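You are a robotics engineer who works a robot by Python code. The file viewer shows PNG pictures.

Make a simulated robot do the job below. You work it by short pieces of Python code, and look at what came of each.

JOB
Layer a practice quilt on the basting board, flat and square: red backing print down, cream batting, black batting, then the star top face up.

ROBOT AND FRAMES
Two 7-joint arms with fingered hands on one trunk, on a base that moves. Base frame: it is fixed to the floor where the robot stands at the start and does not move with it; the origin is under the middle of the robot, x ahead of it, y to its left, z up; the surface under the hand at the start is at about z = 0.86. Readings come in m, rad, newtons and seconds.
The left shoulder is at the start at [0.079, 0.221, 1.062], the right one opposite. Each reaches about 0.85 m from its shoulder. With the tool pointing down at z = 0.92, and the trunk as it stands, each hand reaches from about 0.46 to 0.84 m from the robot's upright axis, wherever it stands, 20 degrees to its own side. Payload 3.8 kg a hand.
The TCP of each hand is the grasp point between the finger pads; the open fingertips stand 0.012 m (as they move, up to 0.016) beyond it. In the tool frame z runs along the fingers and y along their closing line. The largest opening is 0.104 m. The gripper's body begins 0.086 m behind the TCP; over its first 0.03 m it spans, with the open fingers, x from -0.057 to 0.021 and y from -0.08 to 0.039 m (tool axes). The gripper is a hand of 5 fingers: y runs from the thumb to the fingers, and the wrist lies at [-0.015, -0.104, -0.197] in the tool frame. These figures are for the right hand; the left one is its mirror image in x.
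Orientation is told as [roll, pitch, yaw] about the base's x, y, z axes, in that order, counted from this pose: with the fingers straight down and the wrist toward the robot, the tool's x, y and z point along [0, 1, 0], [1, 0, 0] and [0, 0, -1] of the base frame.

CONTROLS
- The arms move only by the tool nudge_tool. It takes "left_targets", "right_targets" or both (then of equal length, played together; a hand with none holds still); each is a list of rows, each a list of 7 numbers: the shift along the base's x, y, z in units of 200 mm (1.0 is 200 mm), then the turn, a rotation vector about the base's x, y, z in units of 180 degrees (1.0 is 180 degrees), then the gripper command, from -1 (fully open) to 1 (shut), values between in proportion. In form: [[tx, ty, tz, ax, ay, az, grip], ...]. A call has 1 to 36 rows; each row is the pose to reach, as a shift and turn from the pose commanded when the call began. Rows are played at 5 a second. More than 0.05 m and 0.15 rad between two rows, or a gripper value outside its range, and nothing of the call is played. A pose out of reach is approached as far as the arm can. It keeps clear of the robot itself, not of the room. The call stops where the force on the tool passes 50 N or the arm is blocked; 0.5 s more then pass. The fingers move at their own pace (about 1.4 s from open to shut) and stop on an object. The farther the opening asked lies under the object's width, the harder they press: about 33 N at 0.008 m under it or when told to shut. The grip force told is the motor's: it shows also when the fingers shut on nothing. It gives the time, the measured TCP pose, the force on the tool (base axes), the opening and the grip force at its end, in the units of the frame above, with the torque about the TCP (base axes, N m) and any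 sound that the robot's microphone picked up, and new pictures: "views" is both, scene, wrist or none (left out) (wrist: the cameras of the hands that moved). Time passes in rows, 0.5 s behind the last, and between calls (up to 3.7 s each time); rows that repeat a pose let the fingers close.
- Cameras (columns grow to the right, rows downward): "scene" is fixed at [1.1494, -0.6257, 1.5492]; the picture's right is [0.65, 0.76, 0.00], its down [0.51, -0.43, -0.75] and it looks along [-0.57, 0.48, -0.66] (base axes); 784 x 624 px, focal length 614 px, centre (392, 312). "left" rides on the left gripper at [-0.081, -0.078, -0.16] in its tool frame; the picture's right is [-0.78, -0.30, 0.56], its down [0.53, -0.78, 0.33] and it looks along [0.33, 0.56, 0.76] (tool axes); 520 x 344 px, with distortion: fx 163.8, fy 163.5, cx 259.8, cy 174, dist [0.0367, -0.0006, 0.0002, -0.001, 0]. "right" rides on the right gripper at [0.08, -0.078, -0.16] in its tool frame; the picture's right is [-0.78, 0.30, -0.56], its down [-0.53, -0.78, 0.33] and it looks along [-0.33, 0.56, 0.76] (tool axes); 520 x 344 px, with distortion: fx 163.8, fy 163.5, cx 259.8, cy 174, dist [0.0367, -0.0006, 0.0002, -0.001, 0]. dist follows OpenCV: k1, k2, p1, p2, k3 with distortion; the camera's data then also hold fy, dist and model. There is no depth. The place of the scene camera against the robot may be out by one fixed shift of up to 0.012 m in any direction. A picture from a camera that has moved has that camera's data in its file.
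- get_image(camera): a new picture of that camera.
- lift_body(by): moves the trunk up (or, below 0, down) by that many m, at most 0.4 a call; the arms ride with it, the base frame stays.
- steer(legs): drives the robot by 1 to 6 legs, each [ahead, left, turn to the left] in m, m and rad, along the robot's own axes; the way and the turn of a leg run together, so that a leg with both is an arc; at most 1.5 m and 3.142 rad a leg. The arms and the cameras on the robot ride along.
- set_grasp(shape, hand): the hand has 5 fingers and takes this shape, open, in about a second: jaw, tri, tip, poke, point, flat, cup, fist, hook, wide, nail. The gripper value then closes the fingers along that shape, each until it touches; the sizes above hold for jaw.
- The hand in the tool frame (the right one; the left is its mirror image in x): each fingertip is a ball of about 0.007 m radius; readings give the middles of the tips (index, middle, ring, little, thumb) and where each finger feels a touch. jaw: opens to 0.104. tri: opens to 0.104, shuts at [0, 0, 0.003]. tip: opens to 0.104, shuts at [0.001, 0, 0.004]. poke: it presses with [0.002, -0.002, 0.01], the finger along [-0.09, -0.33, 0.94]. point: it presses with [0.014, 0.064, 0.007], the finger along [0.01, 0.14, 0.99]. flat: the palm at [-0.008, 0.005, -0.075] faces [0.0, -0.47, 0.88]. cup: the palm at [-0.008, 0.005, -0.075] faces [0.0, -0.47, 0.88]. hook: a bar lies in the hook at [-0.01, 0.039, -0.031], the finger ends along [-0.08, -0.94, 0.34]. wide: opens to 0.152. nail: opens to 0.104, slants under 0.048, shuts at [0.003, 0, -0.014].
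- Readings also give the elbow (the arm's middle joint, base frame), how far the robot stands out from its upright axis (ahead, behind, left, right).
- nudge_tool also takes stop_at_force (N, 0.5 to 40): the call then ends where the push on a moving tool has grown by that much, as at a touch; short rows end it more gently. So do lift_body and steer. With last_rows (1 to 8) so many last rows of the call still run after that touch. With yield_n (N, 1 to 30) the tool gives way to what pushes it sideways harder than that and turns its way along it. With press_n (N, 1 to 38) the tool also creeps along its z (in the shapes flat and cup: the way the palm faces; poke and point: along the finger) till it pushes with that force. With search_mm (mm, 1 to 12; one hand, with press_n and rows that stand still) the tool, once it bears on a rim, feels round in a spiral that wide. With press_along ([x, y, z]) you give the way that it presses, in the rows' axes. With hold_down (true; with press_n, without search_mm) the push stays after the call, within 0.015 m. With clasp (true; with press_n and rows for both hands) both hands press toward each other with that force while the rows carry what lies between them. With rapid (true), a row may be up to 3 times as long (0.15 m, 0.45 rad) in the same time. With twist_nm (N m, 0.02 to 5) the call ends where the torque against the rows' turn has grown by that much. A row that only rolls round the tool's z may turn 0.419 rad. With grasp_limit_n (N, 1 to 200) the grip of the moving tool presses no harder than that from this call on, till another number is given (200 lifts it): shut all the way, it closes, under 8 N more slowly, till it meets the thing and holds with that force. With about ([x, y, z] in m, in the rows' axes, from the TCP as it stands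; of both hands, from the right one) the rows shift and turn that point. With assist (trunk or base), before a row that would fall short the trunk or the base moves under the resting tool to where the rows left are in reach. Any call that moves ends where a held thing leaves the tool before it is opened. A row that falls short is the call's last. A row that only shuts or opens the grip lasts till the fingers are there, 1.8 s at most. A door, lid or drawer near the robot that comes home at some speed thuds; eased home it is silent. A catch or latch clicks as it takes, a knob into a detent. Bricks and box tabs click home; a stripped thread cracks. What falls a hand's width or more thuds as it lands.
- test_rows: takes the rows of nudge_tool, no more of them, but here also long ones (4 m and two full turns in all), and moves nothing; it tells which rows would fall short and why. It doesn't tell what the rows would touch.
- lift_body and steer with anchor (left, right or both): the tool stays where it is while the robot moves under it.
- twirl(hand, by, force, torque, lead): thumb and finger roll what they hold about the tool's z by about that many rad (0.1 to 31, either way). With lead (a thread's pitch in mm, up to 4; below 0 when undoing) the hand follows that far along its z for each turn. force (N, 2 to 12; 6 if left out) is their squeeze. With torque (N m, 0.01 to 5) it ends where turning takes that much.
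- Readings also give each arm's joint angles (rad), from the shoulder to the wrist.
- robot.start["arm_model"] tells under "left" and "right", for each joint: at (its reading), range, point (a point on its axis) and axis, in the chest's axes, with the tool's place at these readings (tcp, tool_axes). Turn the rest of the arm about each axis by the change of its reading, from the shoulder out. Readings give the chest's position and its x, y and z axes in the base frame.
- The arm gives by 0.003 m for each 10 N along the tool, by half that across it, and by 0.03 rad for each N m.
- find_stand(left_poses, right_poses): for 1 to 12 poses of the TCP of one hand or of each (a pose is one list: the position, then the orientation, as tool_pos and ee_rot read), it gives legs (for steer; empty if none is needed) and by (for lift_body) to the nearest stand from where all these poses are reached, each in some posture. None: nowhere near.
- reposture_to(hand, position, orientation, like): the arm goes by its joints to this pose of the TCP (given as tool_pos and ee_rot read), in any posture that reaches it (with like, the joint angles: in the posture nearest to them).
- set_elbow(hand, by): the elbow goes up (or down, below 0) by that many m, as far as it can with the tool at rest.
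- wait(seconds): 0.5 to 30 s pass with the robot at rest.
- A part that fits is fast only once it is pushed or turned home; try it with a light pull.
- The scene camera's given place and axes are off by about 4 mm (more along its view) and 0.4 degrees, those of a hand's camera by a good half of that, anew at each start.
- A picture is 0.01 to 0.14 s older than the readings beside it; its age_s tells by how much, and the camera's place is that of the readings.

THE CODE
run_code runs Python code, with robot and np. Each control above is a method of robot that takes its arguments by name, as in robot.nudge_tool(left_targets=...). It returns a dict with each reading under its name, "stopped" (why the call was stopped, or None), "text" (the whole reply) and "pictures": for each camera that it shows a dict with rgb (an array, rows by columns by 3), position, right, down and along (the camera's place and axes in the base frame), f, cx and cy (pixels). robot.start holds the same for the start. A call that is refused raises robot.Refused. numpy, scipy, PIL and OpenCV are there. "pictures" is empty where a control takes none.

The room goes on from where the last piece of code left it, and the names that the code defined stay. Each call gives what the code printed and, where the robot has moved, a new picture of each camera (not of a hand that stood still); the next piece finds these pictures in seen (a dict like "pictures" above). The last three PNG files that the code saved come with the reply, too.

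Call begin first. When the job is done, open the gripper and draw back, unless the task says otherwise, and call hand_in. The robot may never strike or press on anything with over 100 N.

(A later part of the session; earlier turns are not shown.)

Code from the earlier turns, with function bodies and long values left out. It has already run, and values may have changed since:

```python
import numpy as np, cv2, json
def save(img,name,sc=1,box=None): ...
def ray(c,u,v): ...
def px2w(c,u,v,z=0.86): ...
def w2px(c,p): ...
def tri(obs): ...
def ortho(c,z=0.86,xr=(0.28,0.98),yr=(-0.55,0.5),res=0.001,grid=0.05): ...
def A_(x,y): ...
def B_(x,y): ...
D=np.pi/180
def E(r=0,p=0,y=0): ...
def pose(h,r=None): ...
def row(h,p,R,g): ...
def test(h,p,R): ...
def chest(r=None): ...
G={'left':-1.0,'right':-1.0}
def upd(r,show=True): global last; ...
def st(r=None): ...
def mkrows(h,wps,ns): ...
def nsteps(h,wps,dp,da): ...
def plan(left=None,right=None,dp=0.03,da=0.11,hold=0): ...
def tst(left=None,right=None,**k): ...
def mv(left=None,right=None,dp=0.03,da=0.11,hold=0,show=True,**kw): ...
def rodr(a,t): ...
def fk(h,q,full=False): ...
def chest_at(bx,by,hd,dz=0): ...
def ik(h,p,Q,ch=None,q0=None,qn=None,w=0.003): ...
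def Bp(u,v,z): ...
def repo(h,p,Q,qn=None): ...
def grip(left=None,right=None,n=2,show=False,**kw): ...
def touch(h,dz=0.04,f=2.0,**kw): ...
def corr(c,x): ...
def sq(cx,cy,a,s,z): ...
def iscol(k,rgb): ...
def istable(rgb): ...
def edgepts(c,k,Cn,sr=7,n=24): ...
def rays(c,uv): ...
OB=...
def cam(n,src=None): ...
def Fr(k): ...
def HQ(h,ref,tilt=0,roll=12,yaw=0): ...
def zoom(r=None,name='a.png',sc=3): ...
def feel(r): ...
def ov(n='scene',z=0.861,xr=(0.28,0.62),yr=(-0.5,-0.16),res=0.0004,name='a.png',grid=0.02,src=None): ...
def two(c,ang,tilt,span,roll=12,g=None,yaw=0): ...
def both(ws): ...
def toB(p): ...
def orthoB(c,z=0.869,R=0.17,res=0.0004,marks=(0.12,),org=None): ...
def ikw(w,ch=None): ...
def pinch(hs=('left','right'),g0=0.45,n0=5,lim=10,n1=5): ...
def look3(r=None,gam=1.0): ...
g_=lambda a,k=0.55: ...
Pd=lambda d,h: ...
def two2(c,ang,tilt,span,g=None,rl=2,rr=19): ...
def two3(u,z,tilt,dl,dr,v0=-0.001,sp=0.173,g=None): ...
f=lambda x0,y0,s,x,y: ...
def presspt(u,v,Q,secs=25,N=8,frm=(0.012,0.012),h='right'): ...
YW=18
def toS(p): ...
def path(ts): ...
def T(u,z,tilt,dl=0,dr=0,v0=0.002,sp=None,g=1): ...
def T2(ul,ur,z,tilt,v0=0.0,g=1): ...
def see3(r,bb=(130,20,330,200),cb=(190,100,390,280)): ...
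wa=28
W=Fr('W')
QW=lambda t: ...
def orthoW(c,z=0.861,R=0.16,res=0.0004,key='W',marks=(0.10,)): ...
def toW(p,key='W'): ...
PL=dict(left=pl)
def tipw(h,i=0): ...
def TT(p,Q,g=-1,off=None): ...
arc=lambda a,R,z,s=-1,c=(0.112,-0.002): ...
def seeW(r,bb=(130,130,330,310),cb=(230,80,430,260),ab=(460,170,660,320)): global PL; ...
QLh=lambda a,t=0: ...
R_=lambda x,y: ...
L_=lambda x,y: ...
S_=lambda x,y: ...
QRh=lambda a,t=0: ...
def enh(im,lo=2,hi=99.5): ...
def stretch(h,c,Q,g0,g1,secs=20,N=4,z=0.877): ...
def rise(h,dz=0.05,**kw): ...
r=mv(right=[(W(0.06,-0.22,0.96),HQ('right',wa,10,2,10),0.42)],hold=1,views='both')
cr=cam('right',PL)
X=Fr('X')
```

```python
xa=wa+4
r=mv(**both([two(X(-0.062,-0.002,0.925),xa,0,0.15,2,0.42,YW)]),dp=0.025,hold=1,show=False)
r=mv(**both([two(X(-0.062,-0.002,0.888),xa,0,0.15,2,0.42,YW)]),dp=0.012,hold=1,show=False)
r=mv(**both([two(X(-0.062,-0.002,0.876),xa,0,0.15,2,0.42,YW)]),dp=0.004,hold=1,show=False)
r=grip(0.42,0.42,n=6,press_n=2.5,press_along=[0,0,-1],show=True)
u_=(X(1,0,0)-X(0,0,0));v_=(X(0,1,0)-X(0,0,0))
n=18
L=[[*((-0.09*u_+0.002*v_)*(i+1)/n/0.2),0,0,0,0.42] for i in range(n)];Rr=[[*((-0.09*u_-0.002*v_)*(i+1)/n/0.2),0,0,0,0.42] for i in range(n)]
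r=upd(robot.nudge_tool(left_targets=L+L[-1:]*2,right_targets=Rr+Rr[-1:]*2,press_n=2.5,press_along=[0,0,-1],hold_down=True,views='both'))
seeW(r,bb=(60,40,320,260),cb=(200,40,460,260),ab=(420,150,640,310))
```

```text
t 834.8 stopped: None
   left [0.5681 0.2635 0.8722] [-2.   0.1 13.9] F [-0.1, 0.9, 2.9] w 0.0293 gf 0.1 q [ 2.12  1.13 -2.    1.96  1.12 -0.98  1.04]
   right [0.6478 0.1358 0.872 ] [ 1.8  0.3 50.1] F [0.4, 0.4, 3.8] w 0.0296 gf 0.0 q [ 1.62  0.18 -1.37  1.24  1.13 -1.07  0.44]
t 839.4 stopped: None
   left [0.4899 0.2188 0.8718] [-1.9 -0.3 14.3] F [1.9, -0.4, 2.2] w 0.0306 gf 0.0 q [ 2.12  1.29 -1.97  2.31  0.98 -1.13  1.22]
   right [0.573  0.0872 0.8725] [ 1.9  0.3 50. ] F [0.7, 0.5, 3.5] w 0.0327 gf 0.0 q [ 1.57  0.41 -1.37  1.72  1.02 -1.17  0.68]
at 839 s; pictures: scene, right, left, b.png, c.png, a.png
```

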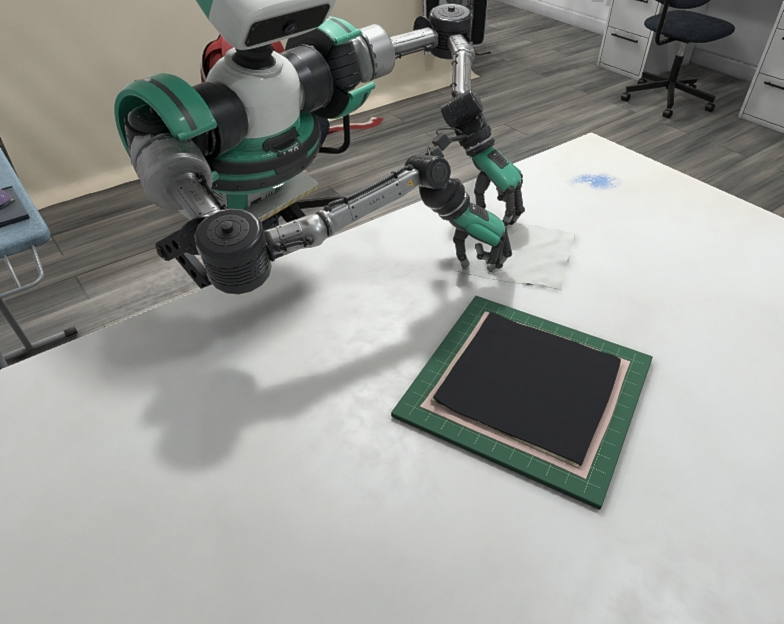

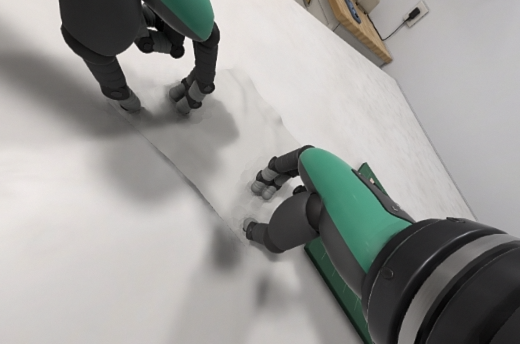

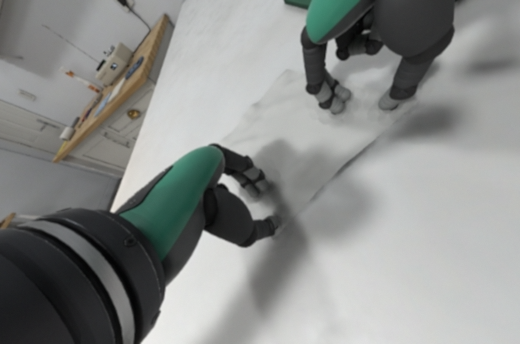

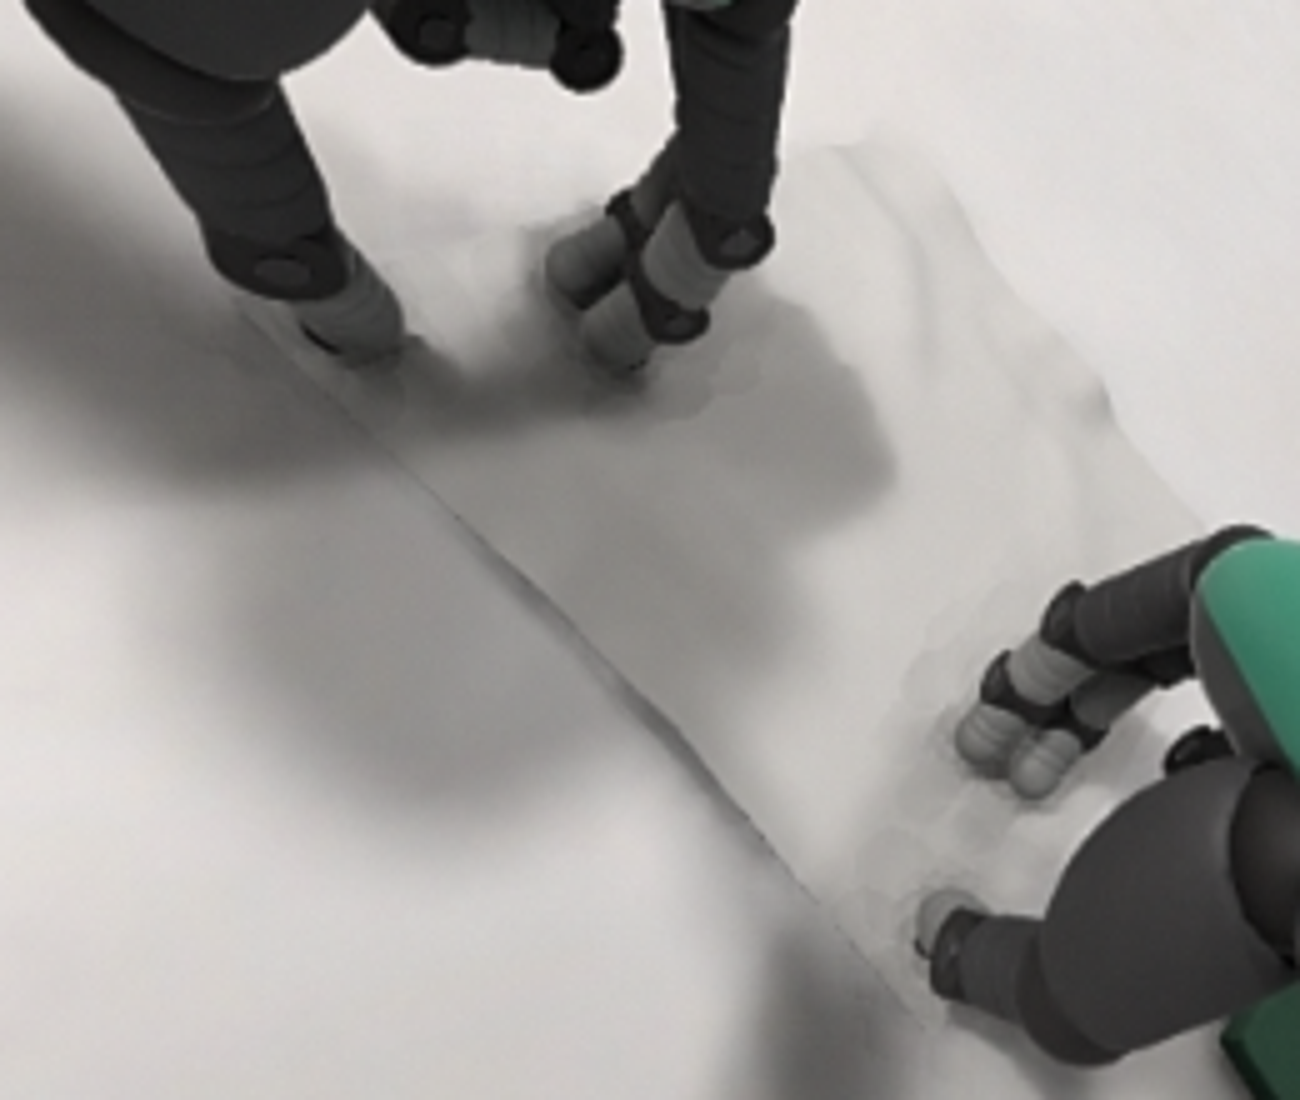

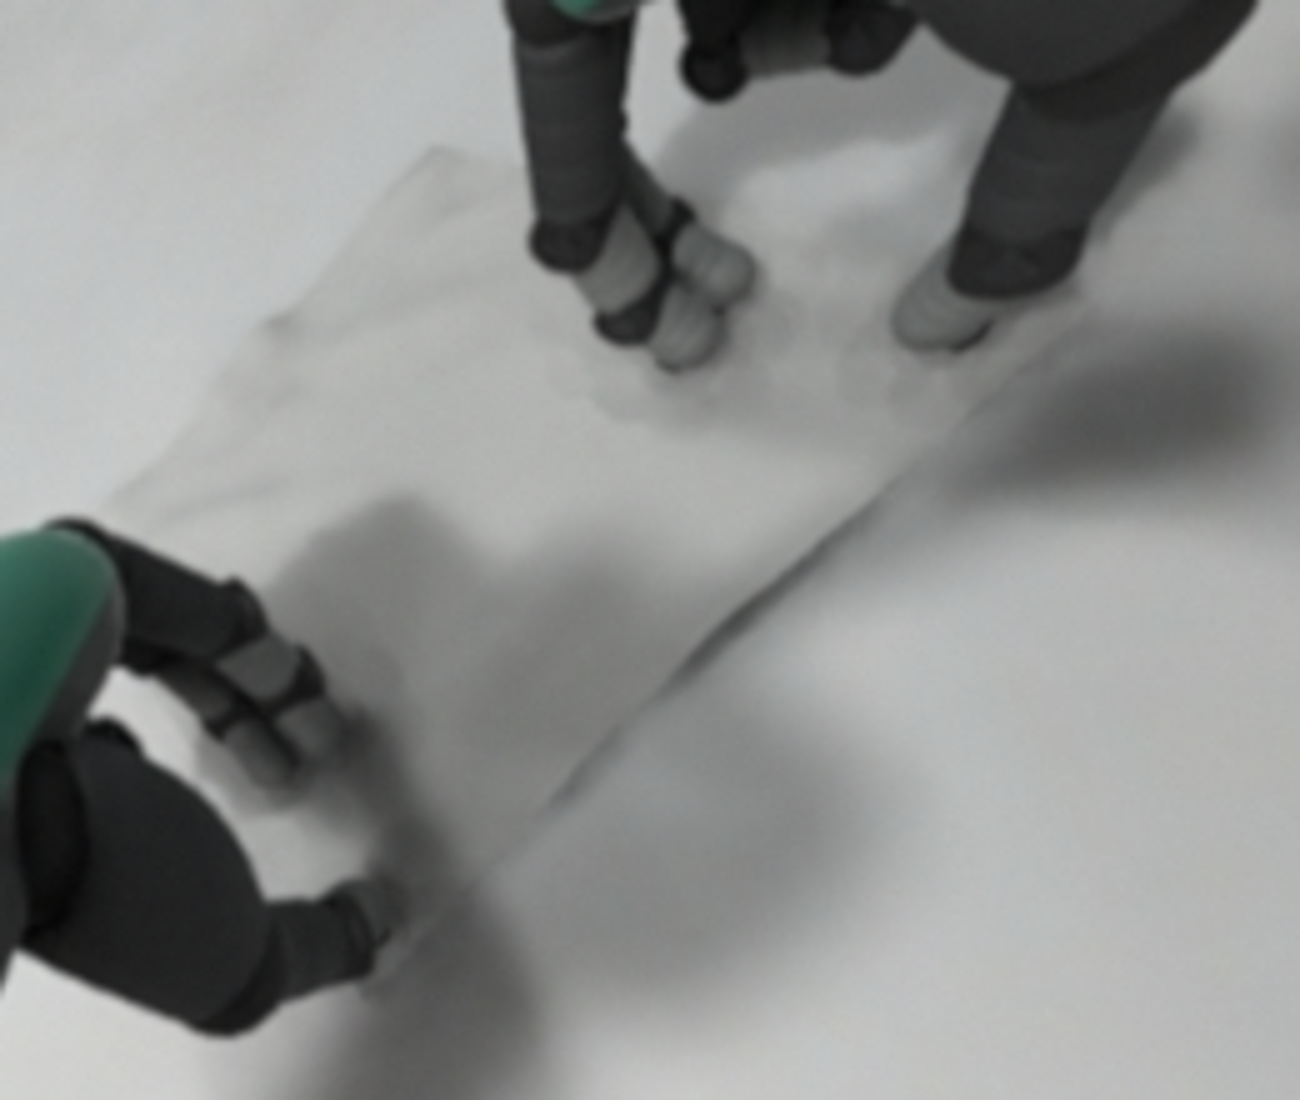

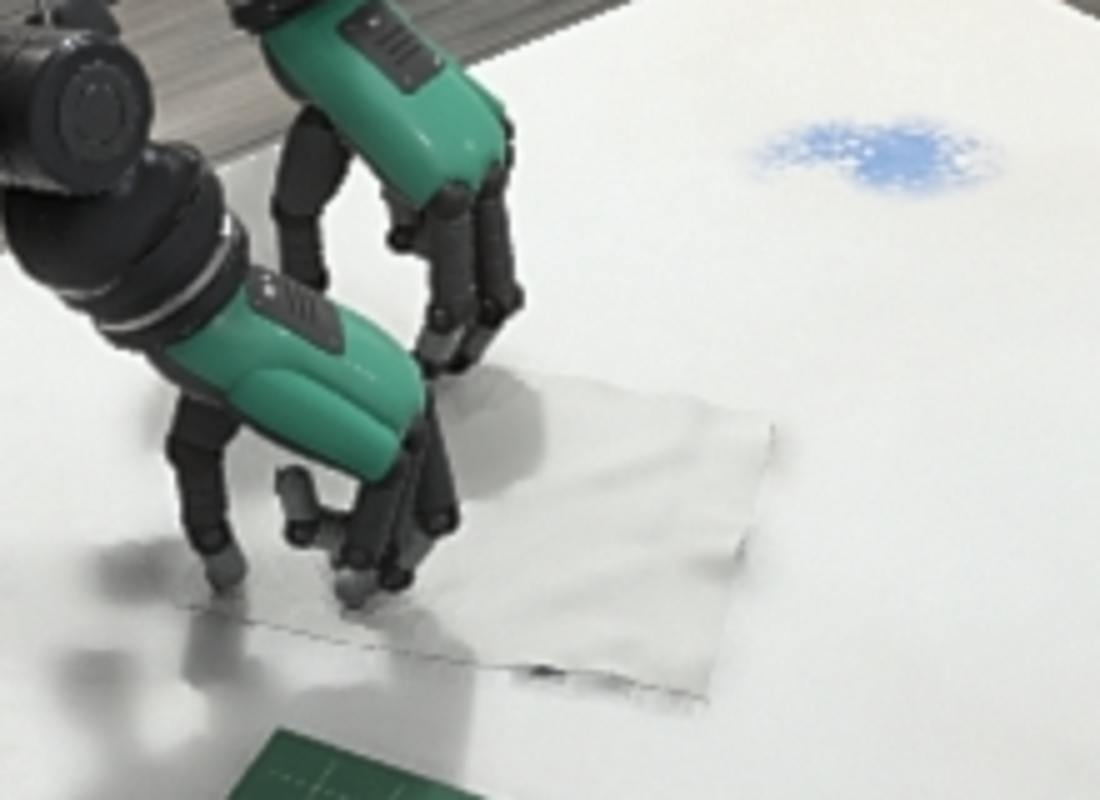

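```python
r=upd(robot.wait(seconds=15),False)
pl_,pr_=pose('left'),pose('right')
r=mv(left=[(pl_[0]+[0,0,0.008],pl_[1],0.42),(pl_[0]+[0,0,0.04],pl_[1],0.42)],right=[(pr_[0]+[0,0,0.008],pr_[1],0.42),(pr_[0]+[0,0,0.04],pr_[1],0.42)],dp=0.006,show=False)
OB['X']=[*X(-0.09,0,0)[:2],(wa+3)*D];X=Fr('X')
r=mv(**both([two(X(0.02,0,0.96),wa+3,0,0.2,2,0.42,10)]),dp=0.02,hold=1,views='both')
PL=r['pictures']
save(enh(orthoW(cam('right',PL),z=0.862,R=0.14,res=0.0003,key='X')),'b.png');save(enh(orthoW(cam('left',PL),z=0.862,R=0.14,res=0.0003,key='X')),'c.png');save(enh(orthoW(cam('scene',PL),z=0.862,R=0.14,res=0.0003,key='X')),'a.png')
```

```text
t 858.3 stopped: None
   left [0.5488 0.2825 0.9597] [-1.9 -0.1 20.9] F [0.4, -0.9, 0.5] w 0.0312 gf 0.1 q [ 2.18  1.2  -1.83  2.    1.23 -1.23  1.02]
   right [0.6497 0.1125 0.9605] [ 2.3 -0.1 40.9] F [0.0, 0.1, 0.2] w 0.0315 gf 0.1 q [ 1.72  0.22 -1.29  1.34  1.12 -1.26  0.62]
at 858 s; pictures: scene, right, left, b.png, c.png, a.png
```

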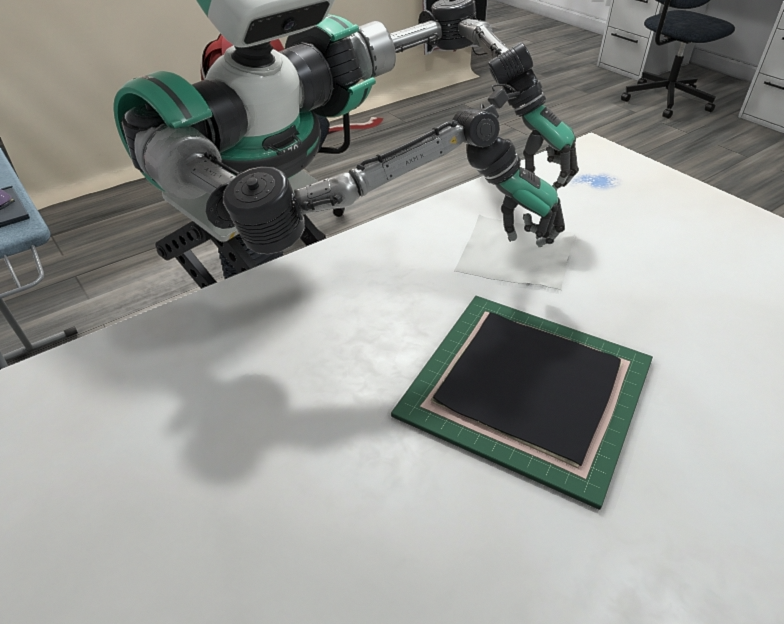

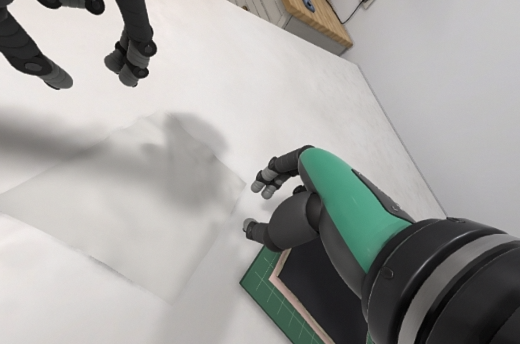

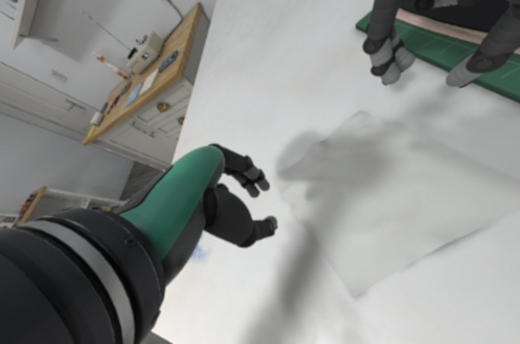

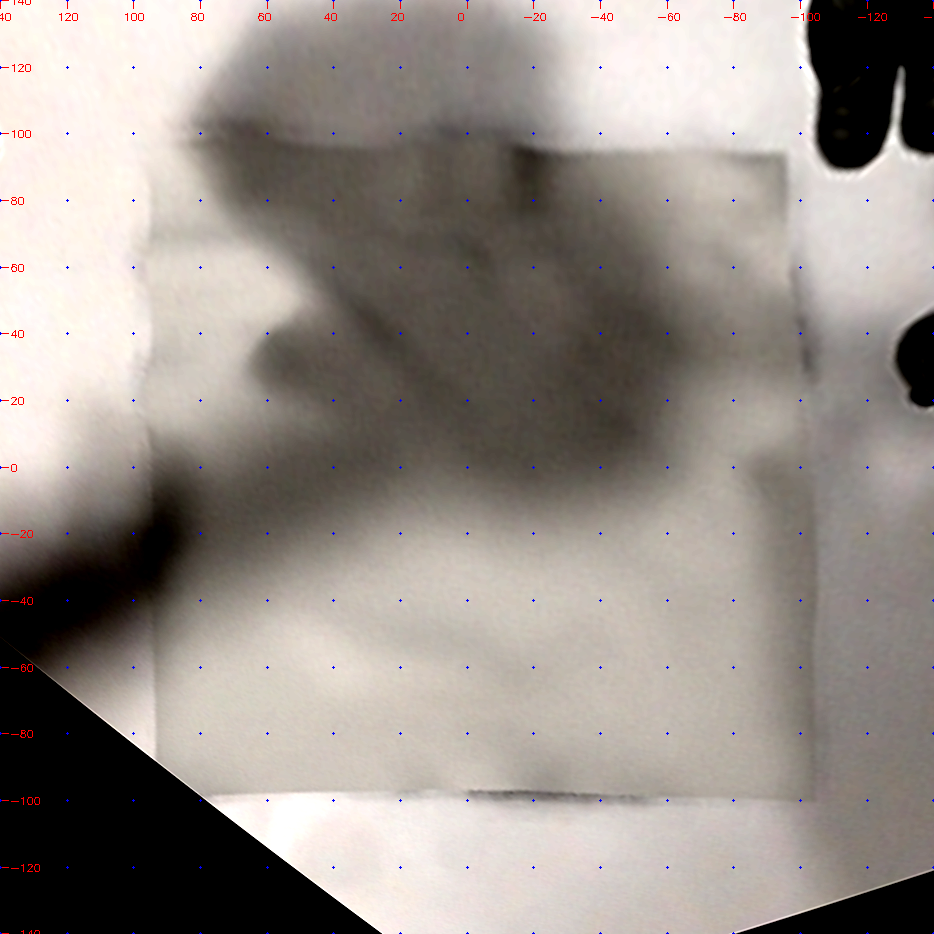

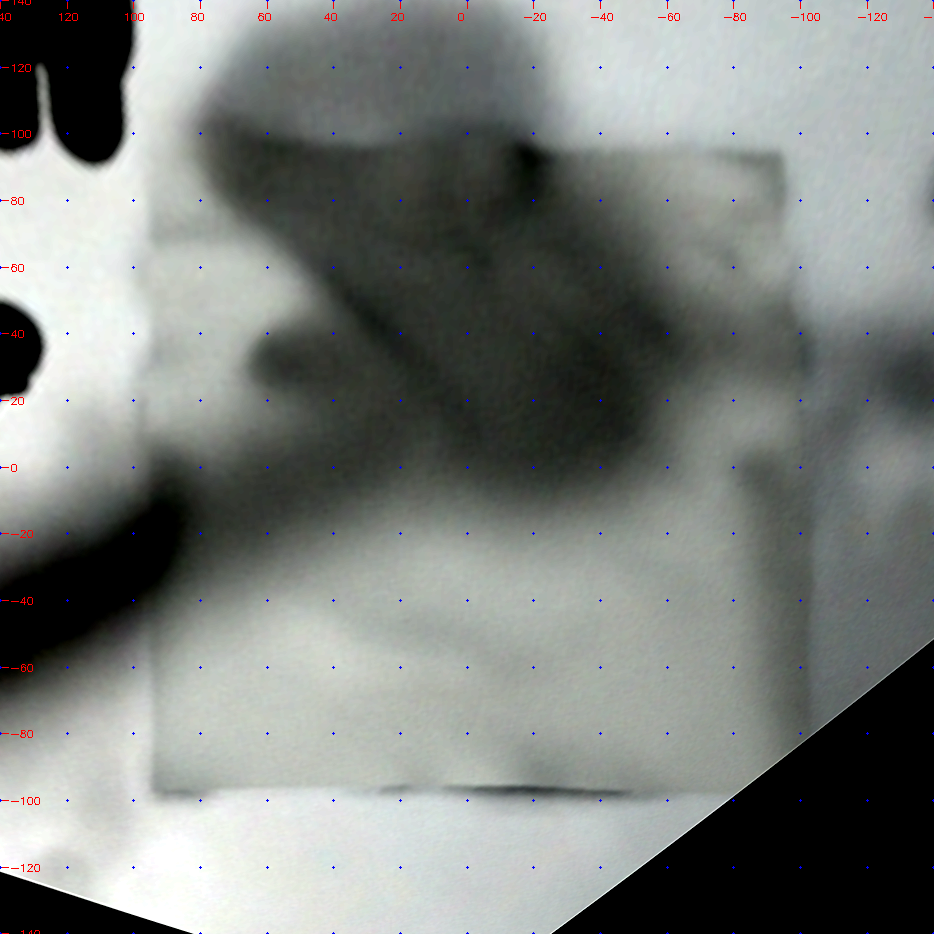

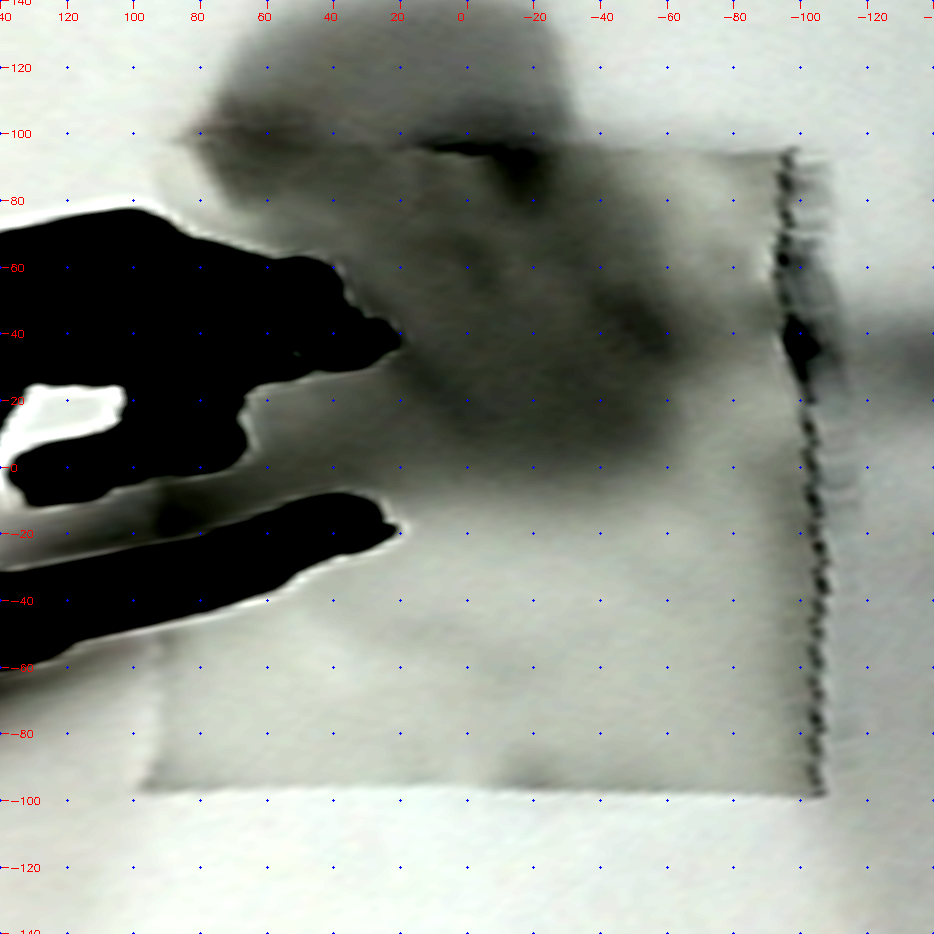

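```python
xa=wa+3-1
OB['Y']=[*X(0.067,-0.0005,0)[:2],xa*D];Y=Fr('Y')
r=mv(**both([two(Y(0,0,0.89),xa,0,0.150,2,0.42,YW)]),dp=0.012,hold=1,show=False)
r=mv(**both([two(Y(0,0,0.876),xa,0,0.150,2,0.42,YW)]),dp=0.004,hold=1,show=False)
r=grip(0.42,0.42,n=6,press_n=3,press_along=[0,0,-1],show=False)
v_=(Y(0,1,0)-Y(0,0,0));n=6
L=[[*((0.0055*v_)*(i+1)/n/0.2),0,0,0,0.42] for i in range(n)];Rr=[[*((-0.0055*v_)*(i+1)/n/0.2),0,0,0,0.42] for i in range(n)]
r=upd(robot.nudge_tool(left_targets=L+L[-1:]*3,right_targets=Rr+Rr[-1:]*3,press_n=3,press_along=[0,0,-1],hold_down=True,views='both'));feel(r)
print(toW(pose('left')[0],'Y'),toW(pose('right')[0],'Y'))
seeW(r,bb=(60,40,320,260),cb=(200,40,460,260),ab=(420,150,640,310))
```

```text
t 865.6 stopped: None
   left [0.6005 0.2892 0.8722] [-2.1 -0.5 11.9] F [0.8, -0.9, 2.5] w 0.0252 gf 3.1 q [ 2.05  1.09 -1.95  1.79  1.19 -0.9   0.88]
   right [0.6807 0.1488 0.8725] [ 1.7  0.1 48.2] F [-1.6, 0.1, 4.5] w 0.0284 gf 0.0 q [ 1.61  0.06 -1.32  1.02  1.12 -1.05  0.34]
   left idx [-0.0071, 0.0165, 0.0034] th [-0.0013, -0.0131, 0.001] touch None mean [0.72, -0.88, 2.29]
   right idx [0.0089, 0.0223, 0.0037] th [0.0005, -0.0225, 0.0032] touch None mean [-0.36, 0.92, 3.35]
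[-0.0005  0.0792  0.8722] [-0.0013 -0.0825  0.8725]
at 866 s; pictures: scene, right, left, b.png, c.png, a.png
```

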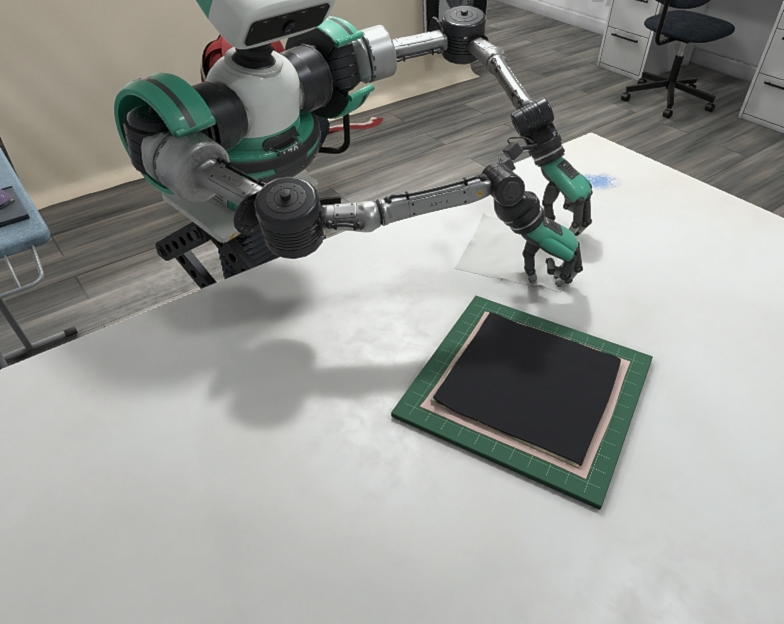

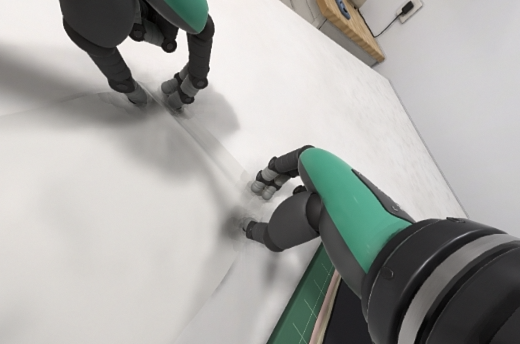

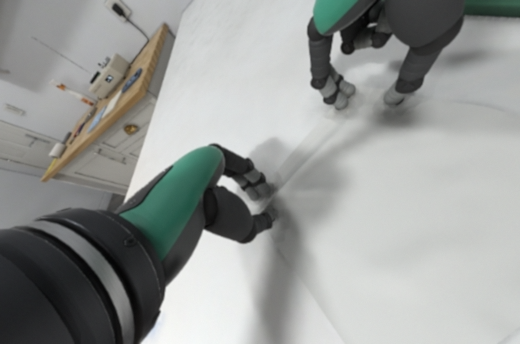

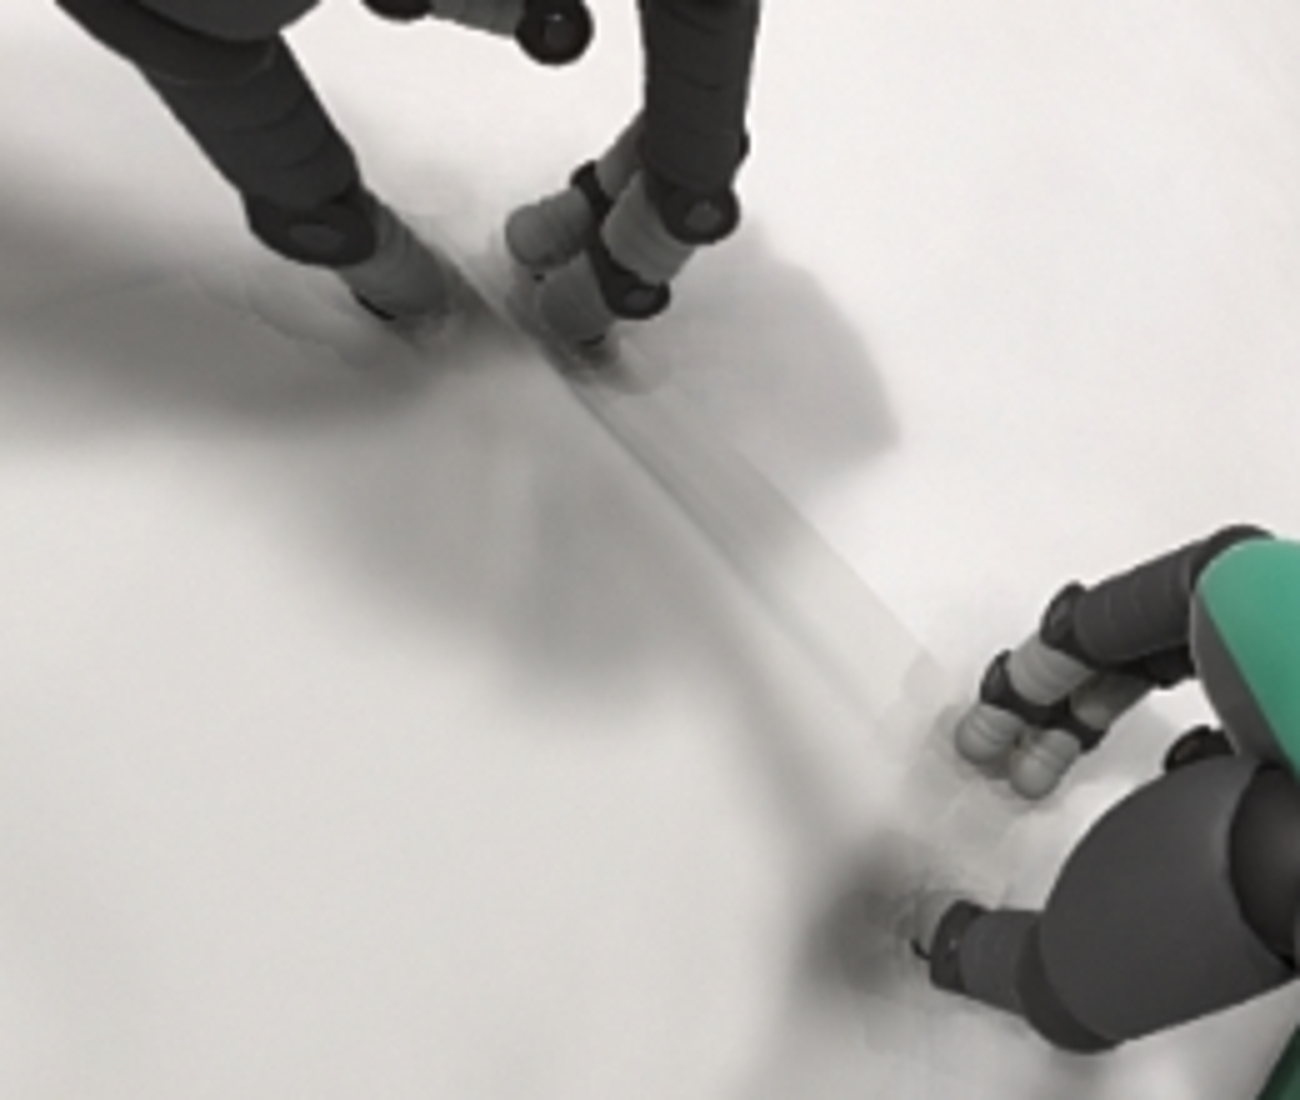

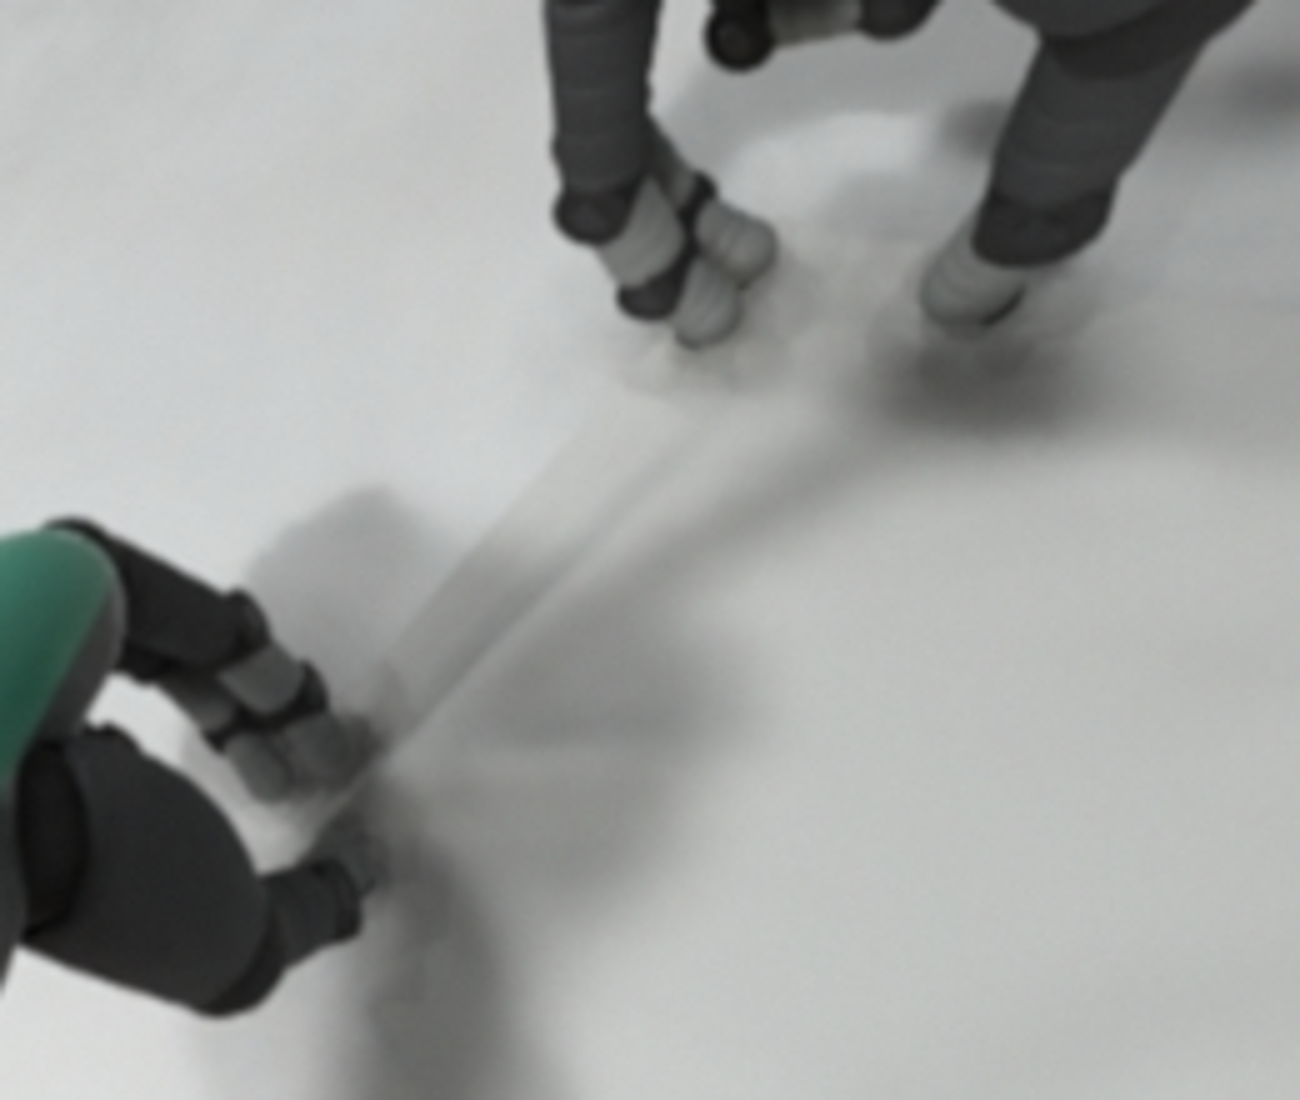

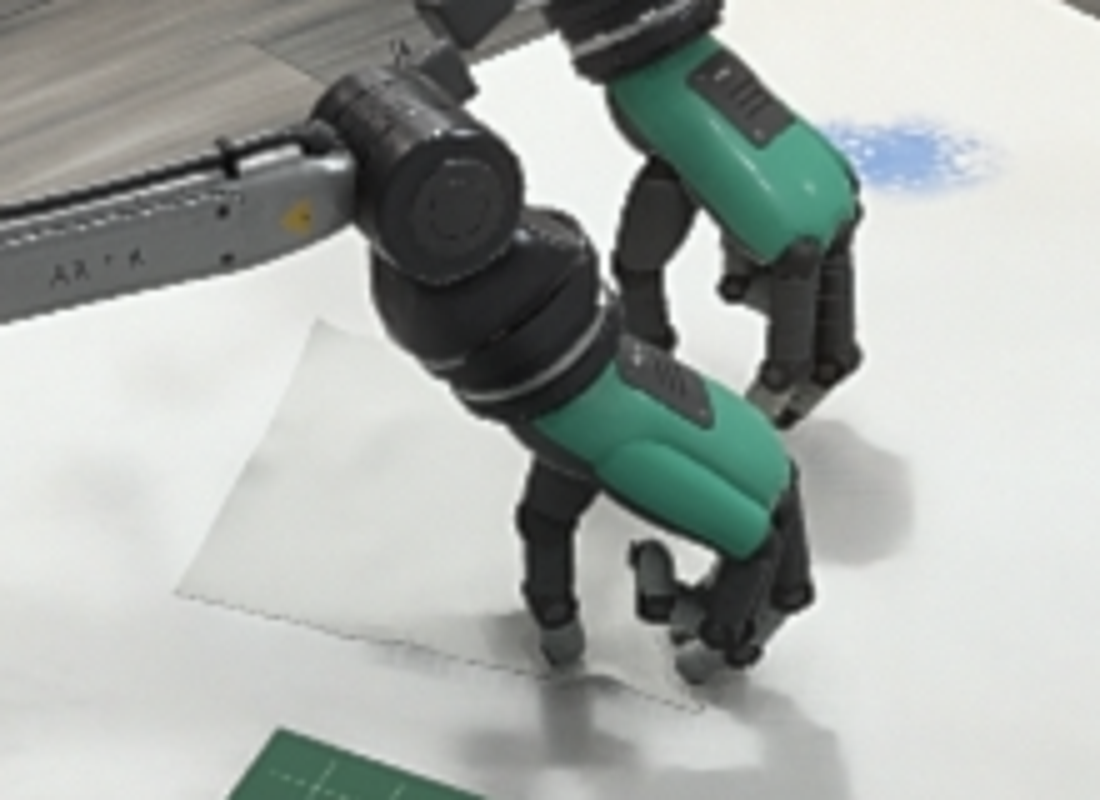

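```python
L=[[*((-0.002*v_)/0.2),0,0,0,0.42]]*2;Rr=[[*((0.002*v_)/0.2),0,0,0,0.42]]*2
r=upd(robot.nudge_tool(left_targets=L,right_targets=Rr,press_n=4,press_along=[0,0,-1],hold_down=True,grasp_limit_n=9),False)
r=grip(1,1,n=6,press_n=4,press_along=[0,0,-1],grasp_limit_n=9,show=True)
r=upd(robot.wait(seconds=0.5),False);feel(r)
SP=0.150
r=mv(**both([two(Y(-0.002,-0.0015,0.898),xa,0,SP,2,1,YW)]),dp=0.006,hold=3,views='both');feel(r)
look3(r)
```

```text
t 868.7 stopped: None
   left [0.6005 0.2874 0.8697] [-2.2 -0.8 11.8] F [0.3, -0.8, 3.7] w 0.0103 gf 8.4 q [ 2.05  1.08 -1.95  1.79  1.19 -0.9   0.88]
   right [0.6791 0.1505 0.873 ] [ 1.7 -0.1 48.2] F [0.5, 0.9, 5.1] w 0.0002 gf 9.6 q [ 1.61  0.06 -1.32  1.02  1.12 -1.05  0.35]
   left idx [-0.0078, 0.0089, 0.0033] th [-0.0009, -0.0065, 0.0] touch None mean [0.71, -0.92, 4.41]
   right idx [0.0089, 0.0014, 0.0038] th [0.0001, -0.0081, 0.0036] touch None mean [-0.79, 0.95, 4.33]
t 871.0 stopped: None
   left [0.604  0.2842 0.8979] [-1.8  0.3 12.3] F [-0.3, -0.3, -1.1] w 0.0099 gf 8.5 q [ 2.08  1.07 -1.91  1.78  1.25 -0.98  0.85]
   right [0.677  0.1533 0.8962] [ 2.2  0.2 48.2] F [-0.3, -0.8, 0.1] w 0.0002 gf 8.6 q [ 1.64  0.05 -1.3   1.01  1.14 -1.1   0.34]
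   left idx [-0.0077, 0.0084, 0.003] th [-0.0009, -0.0065, 0.0] touch None mean [-0.19, 0.36, -0.25]
   right idx [0.0089, 0.0014, 0.0038] th [-0.0001, -0.0061, 0.0036] touch None mean [-0.17, 0.19, -0.07]
at 871 s; pictures: scene, right, left, b.png, c.png
```

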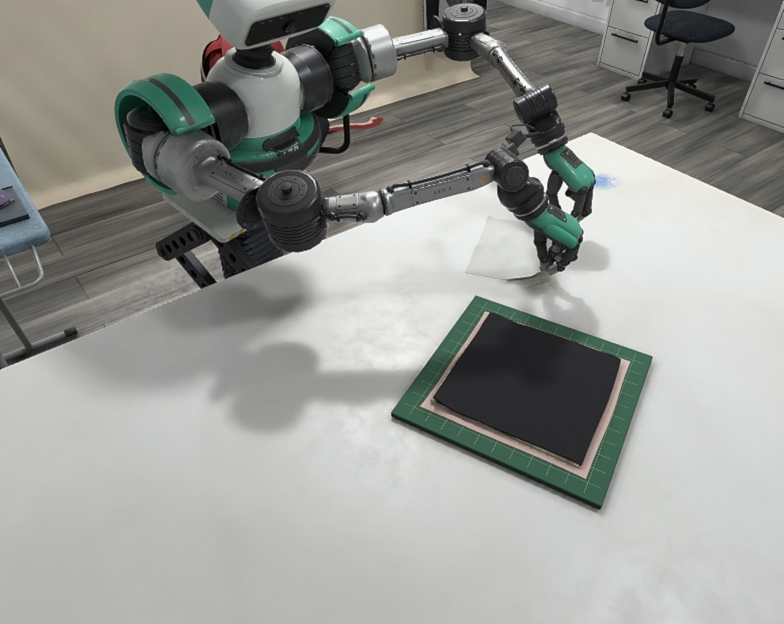

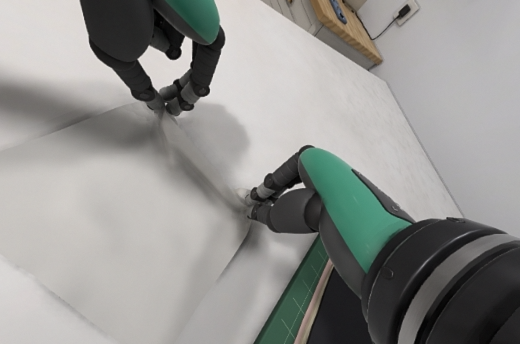

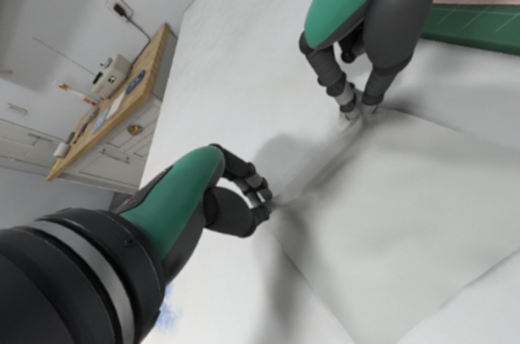

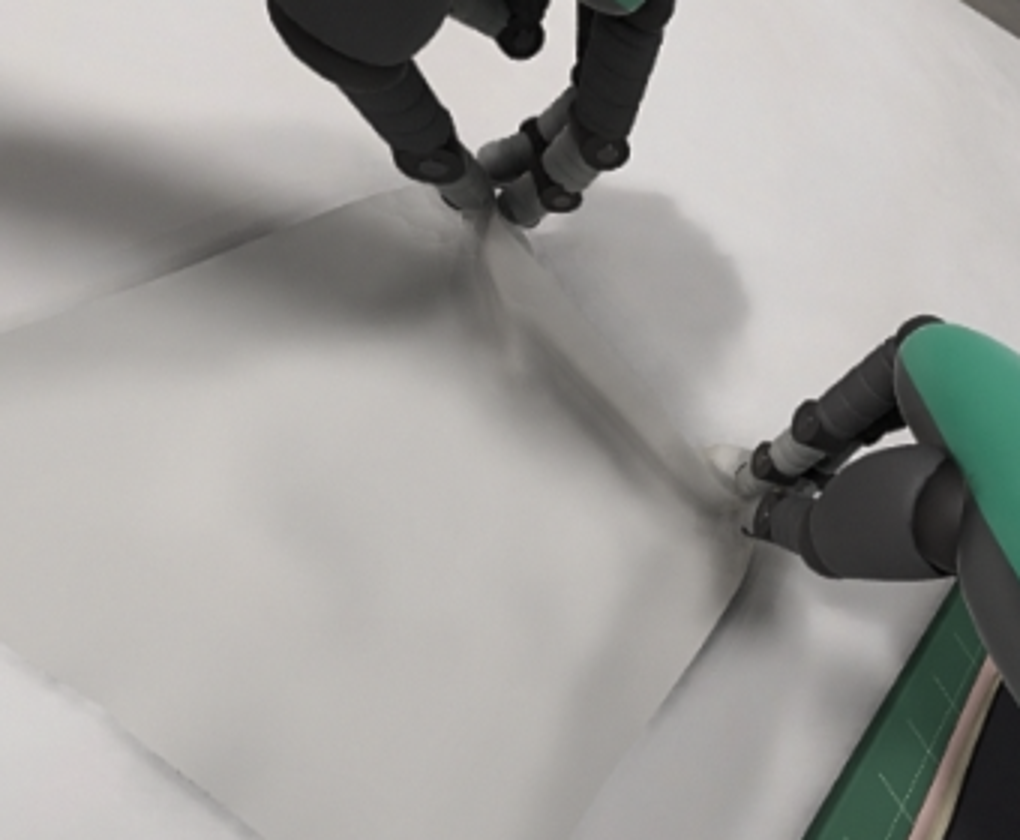

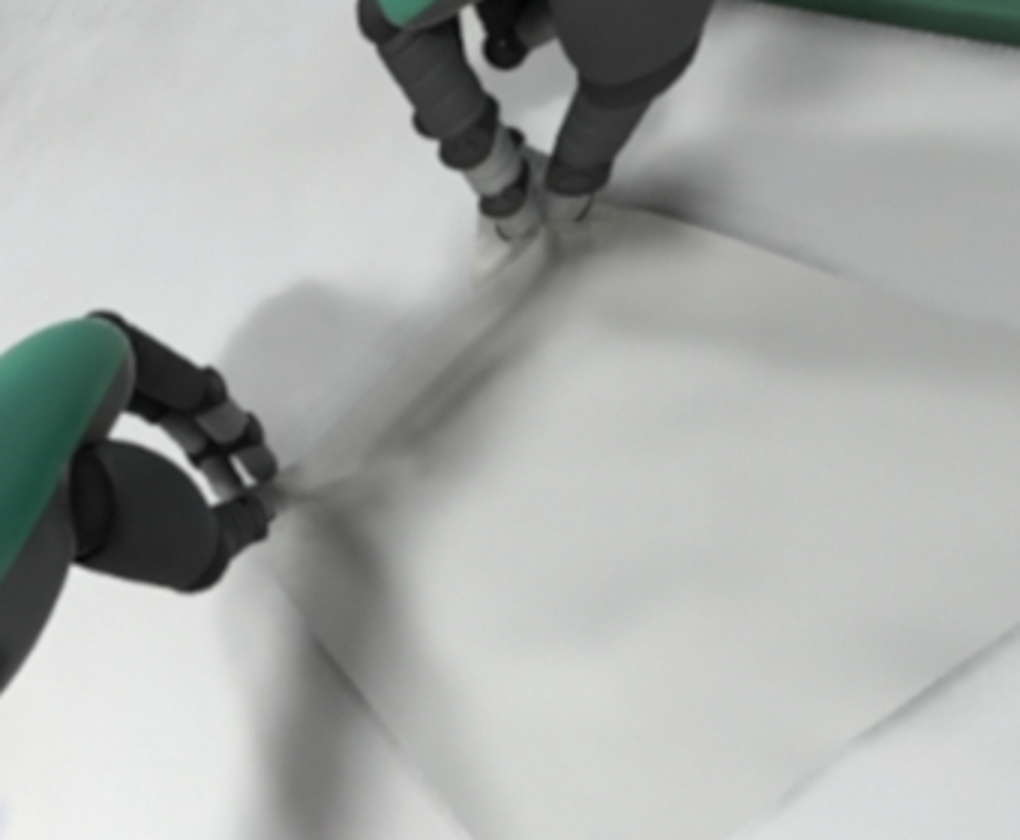

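```python
ws=[two(Y(-0.012,0,0.94),xa,10,SP,2,1,YW),two(Y(-0.035,0,0.985),xa,22,SP,2,1,YW),two(Y(-0.06,0,1.035),xa,35,SP,2,1,YW),two(Y(-0.06,0,1.09),xa,42,SP,2,1,YW)]
print(tst(**both(ws),dp=0.03))
r=mv(**both(ws),dp=0.008,hold=2,views='both');feel(r)
print(r['left_elbow'],r['right_elbow'])
look3(r)
```

```text
every row is in reach
t 877.0 stopped: None
   left [0.5495 0.2571 1.0894] [ 13.5 -39.    6.4] F [-0.5, -0.2, -0.2] w 0.0099 gf 9.0 q [ 2.3   1.34 -1.78  2.38  0.59 -1.18  1.15]
   right [0.6283 0.1269 1.0903] [-13.2 -39.5  52.9] F [-0.6, -0.2, -0.2] w 0.0002 gf 9.0 q [ 1.71  0.43 -1.24  1.87  0.48 -1.04  0.88]
   left idx [-0.0077, 0.0084, 0.003] th [-0.0011, -0.0044, -0.0001] touch None mean [-0.04, 0.52, -0.35]
   right idx [0.0089, 0.0014, 0.0038] th [-0.0001, -0.0061, 0.0036] touch None mean [-0.04, 0.03, -0.47]
[0.1101, 0.4225, 1.1263] [0.4704, -0.3357, 1.0759]
at 877 s; pictures: scene, right, left, b.png, c.png
```

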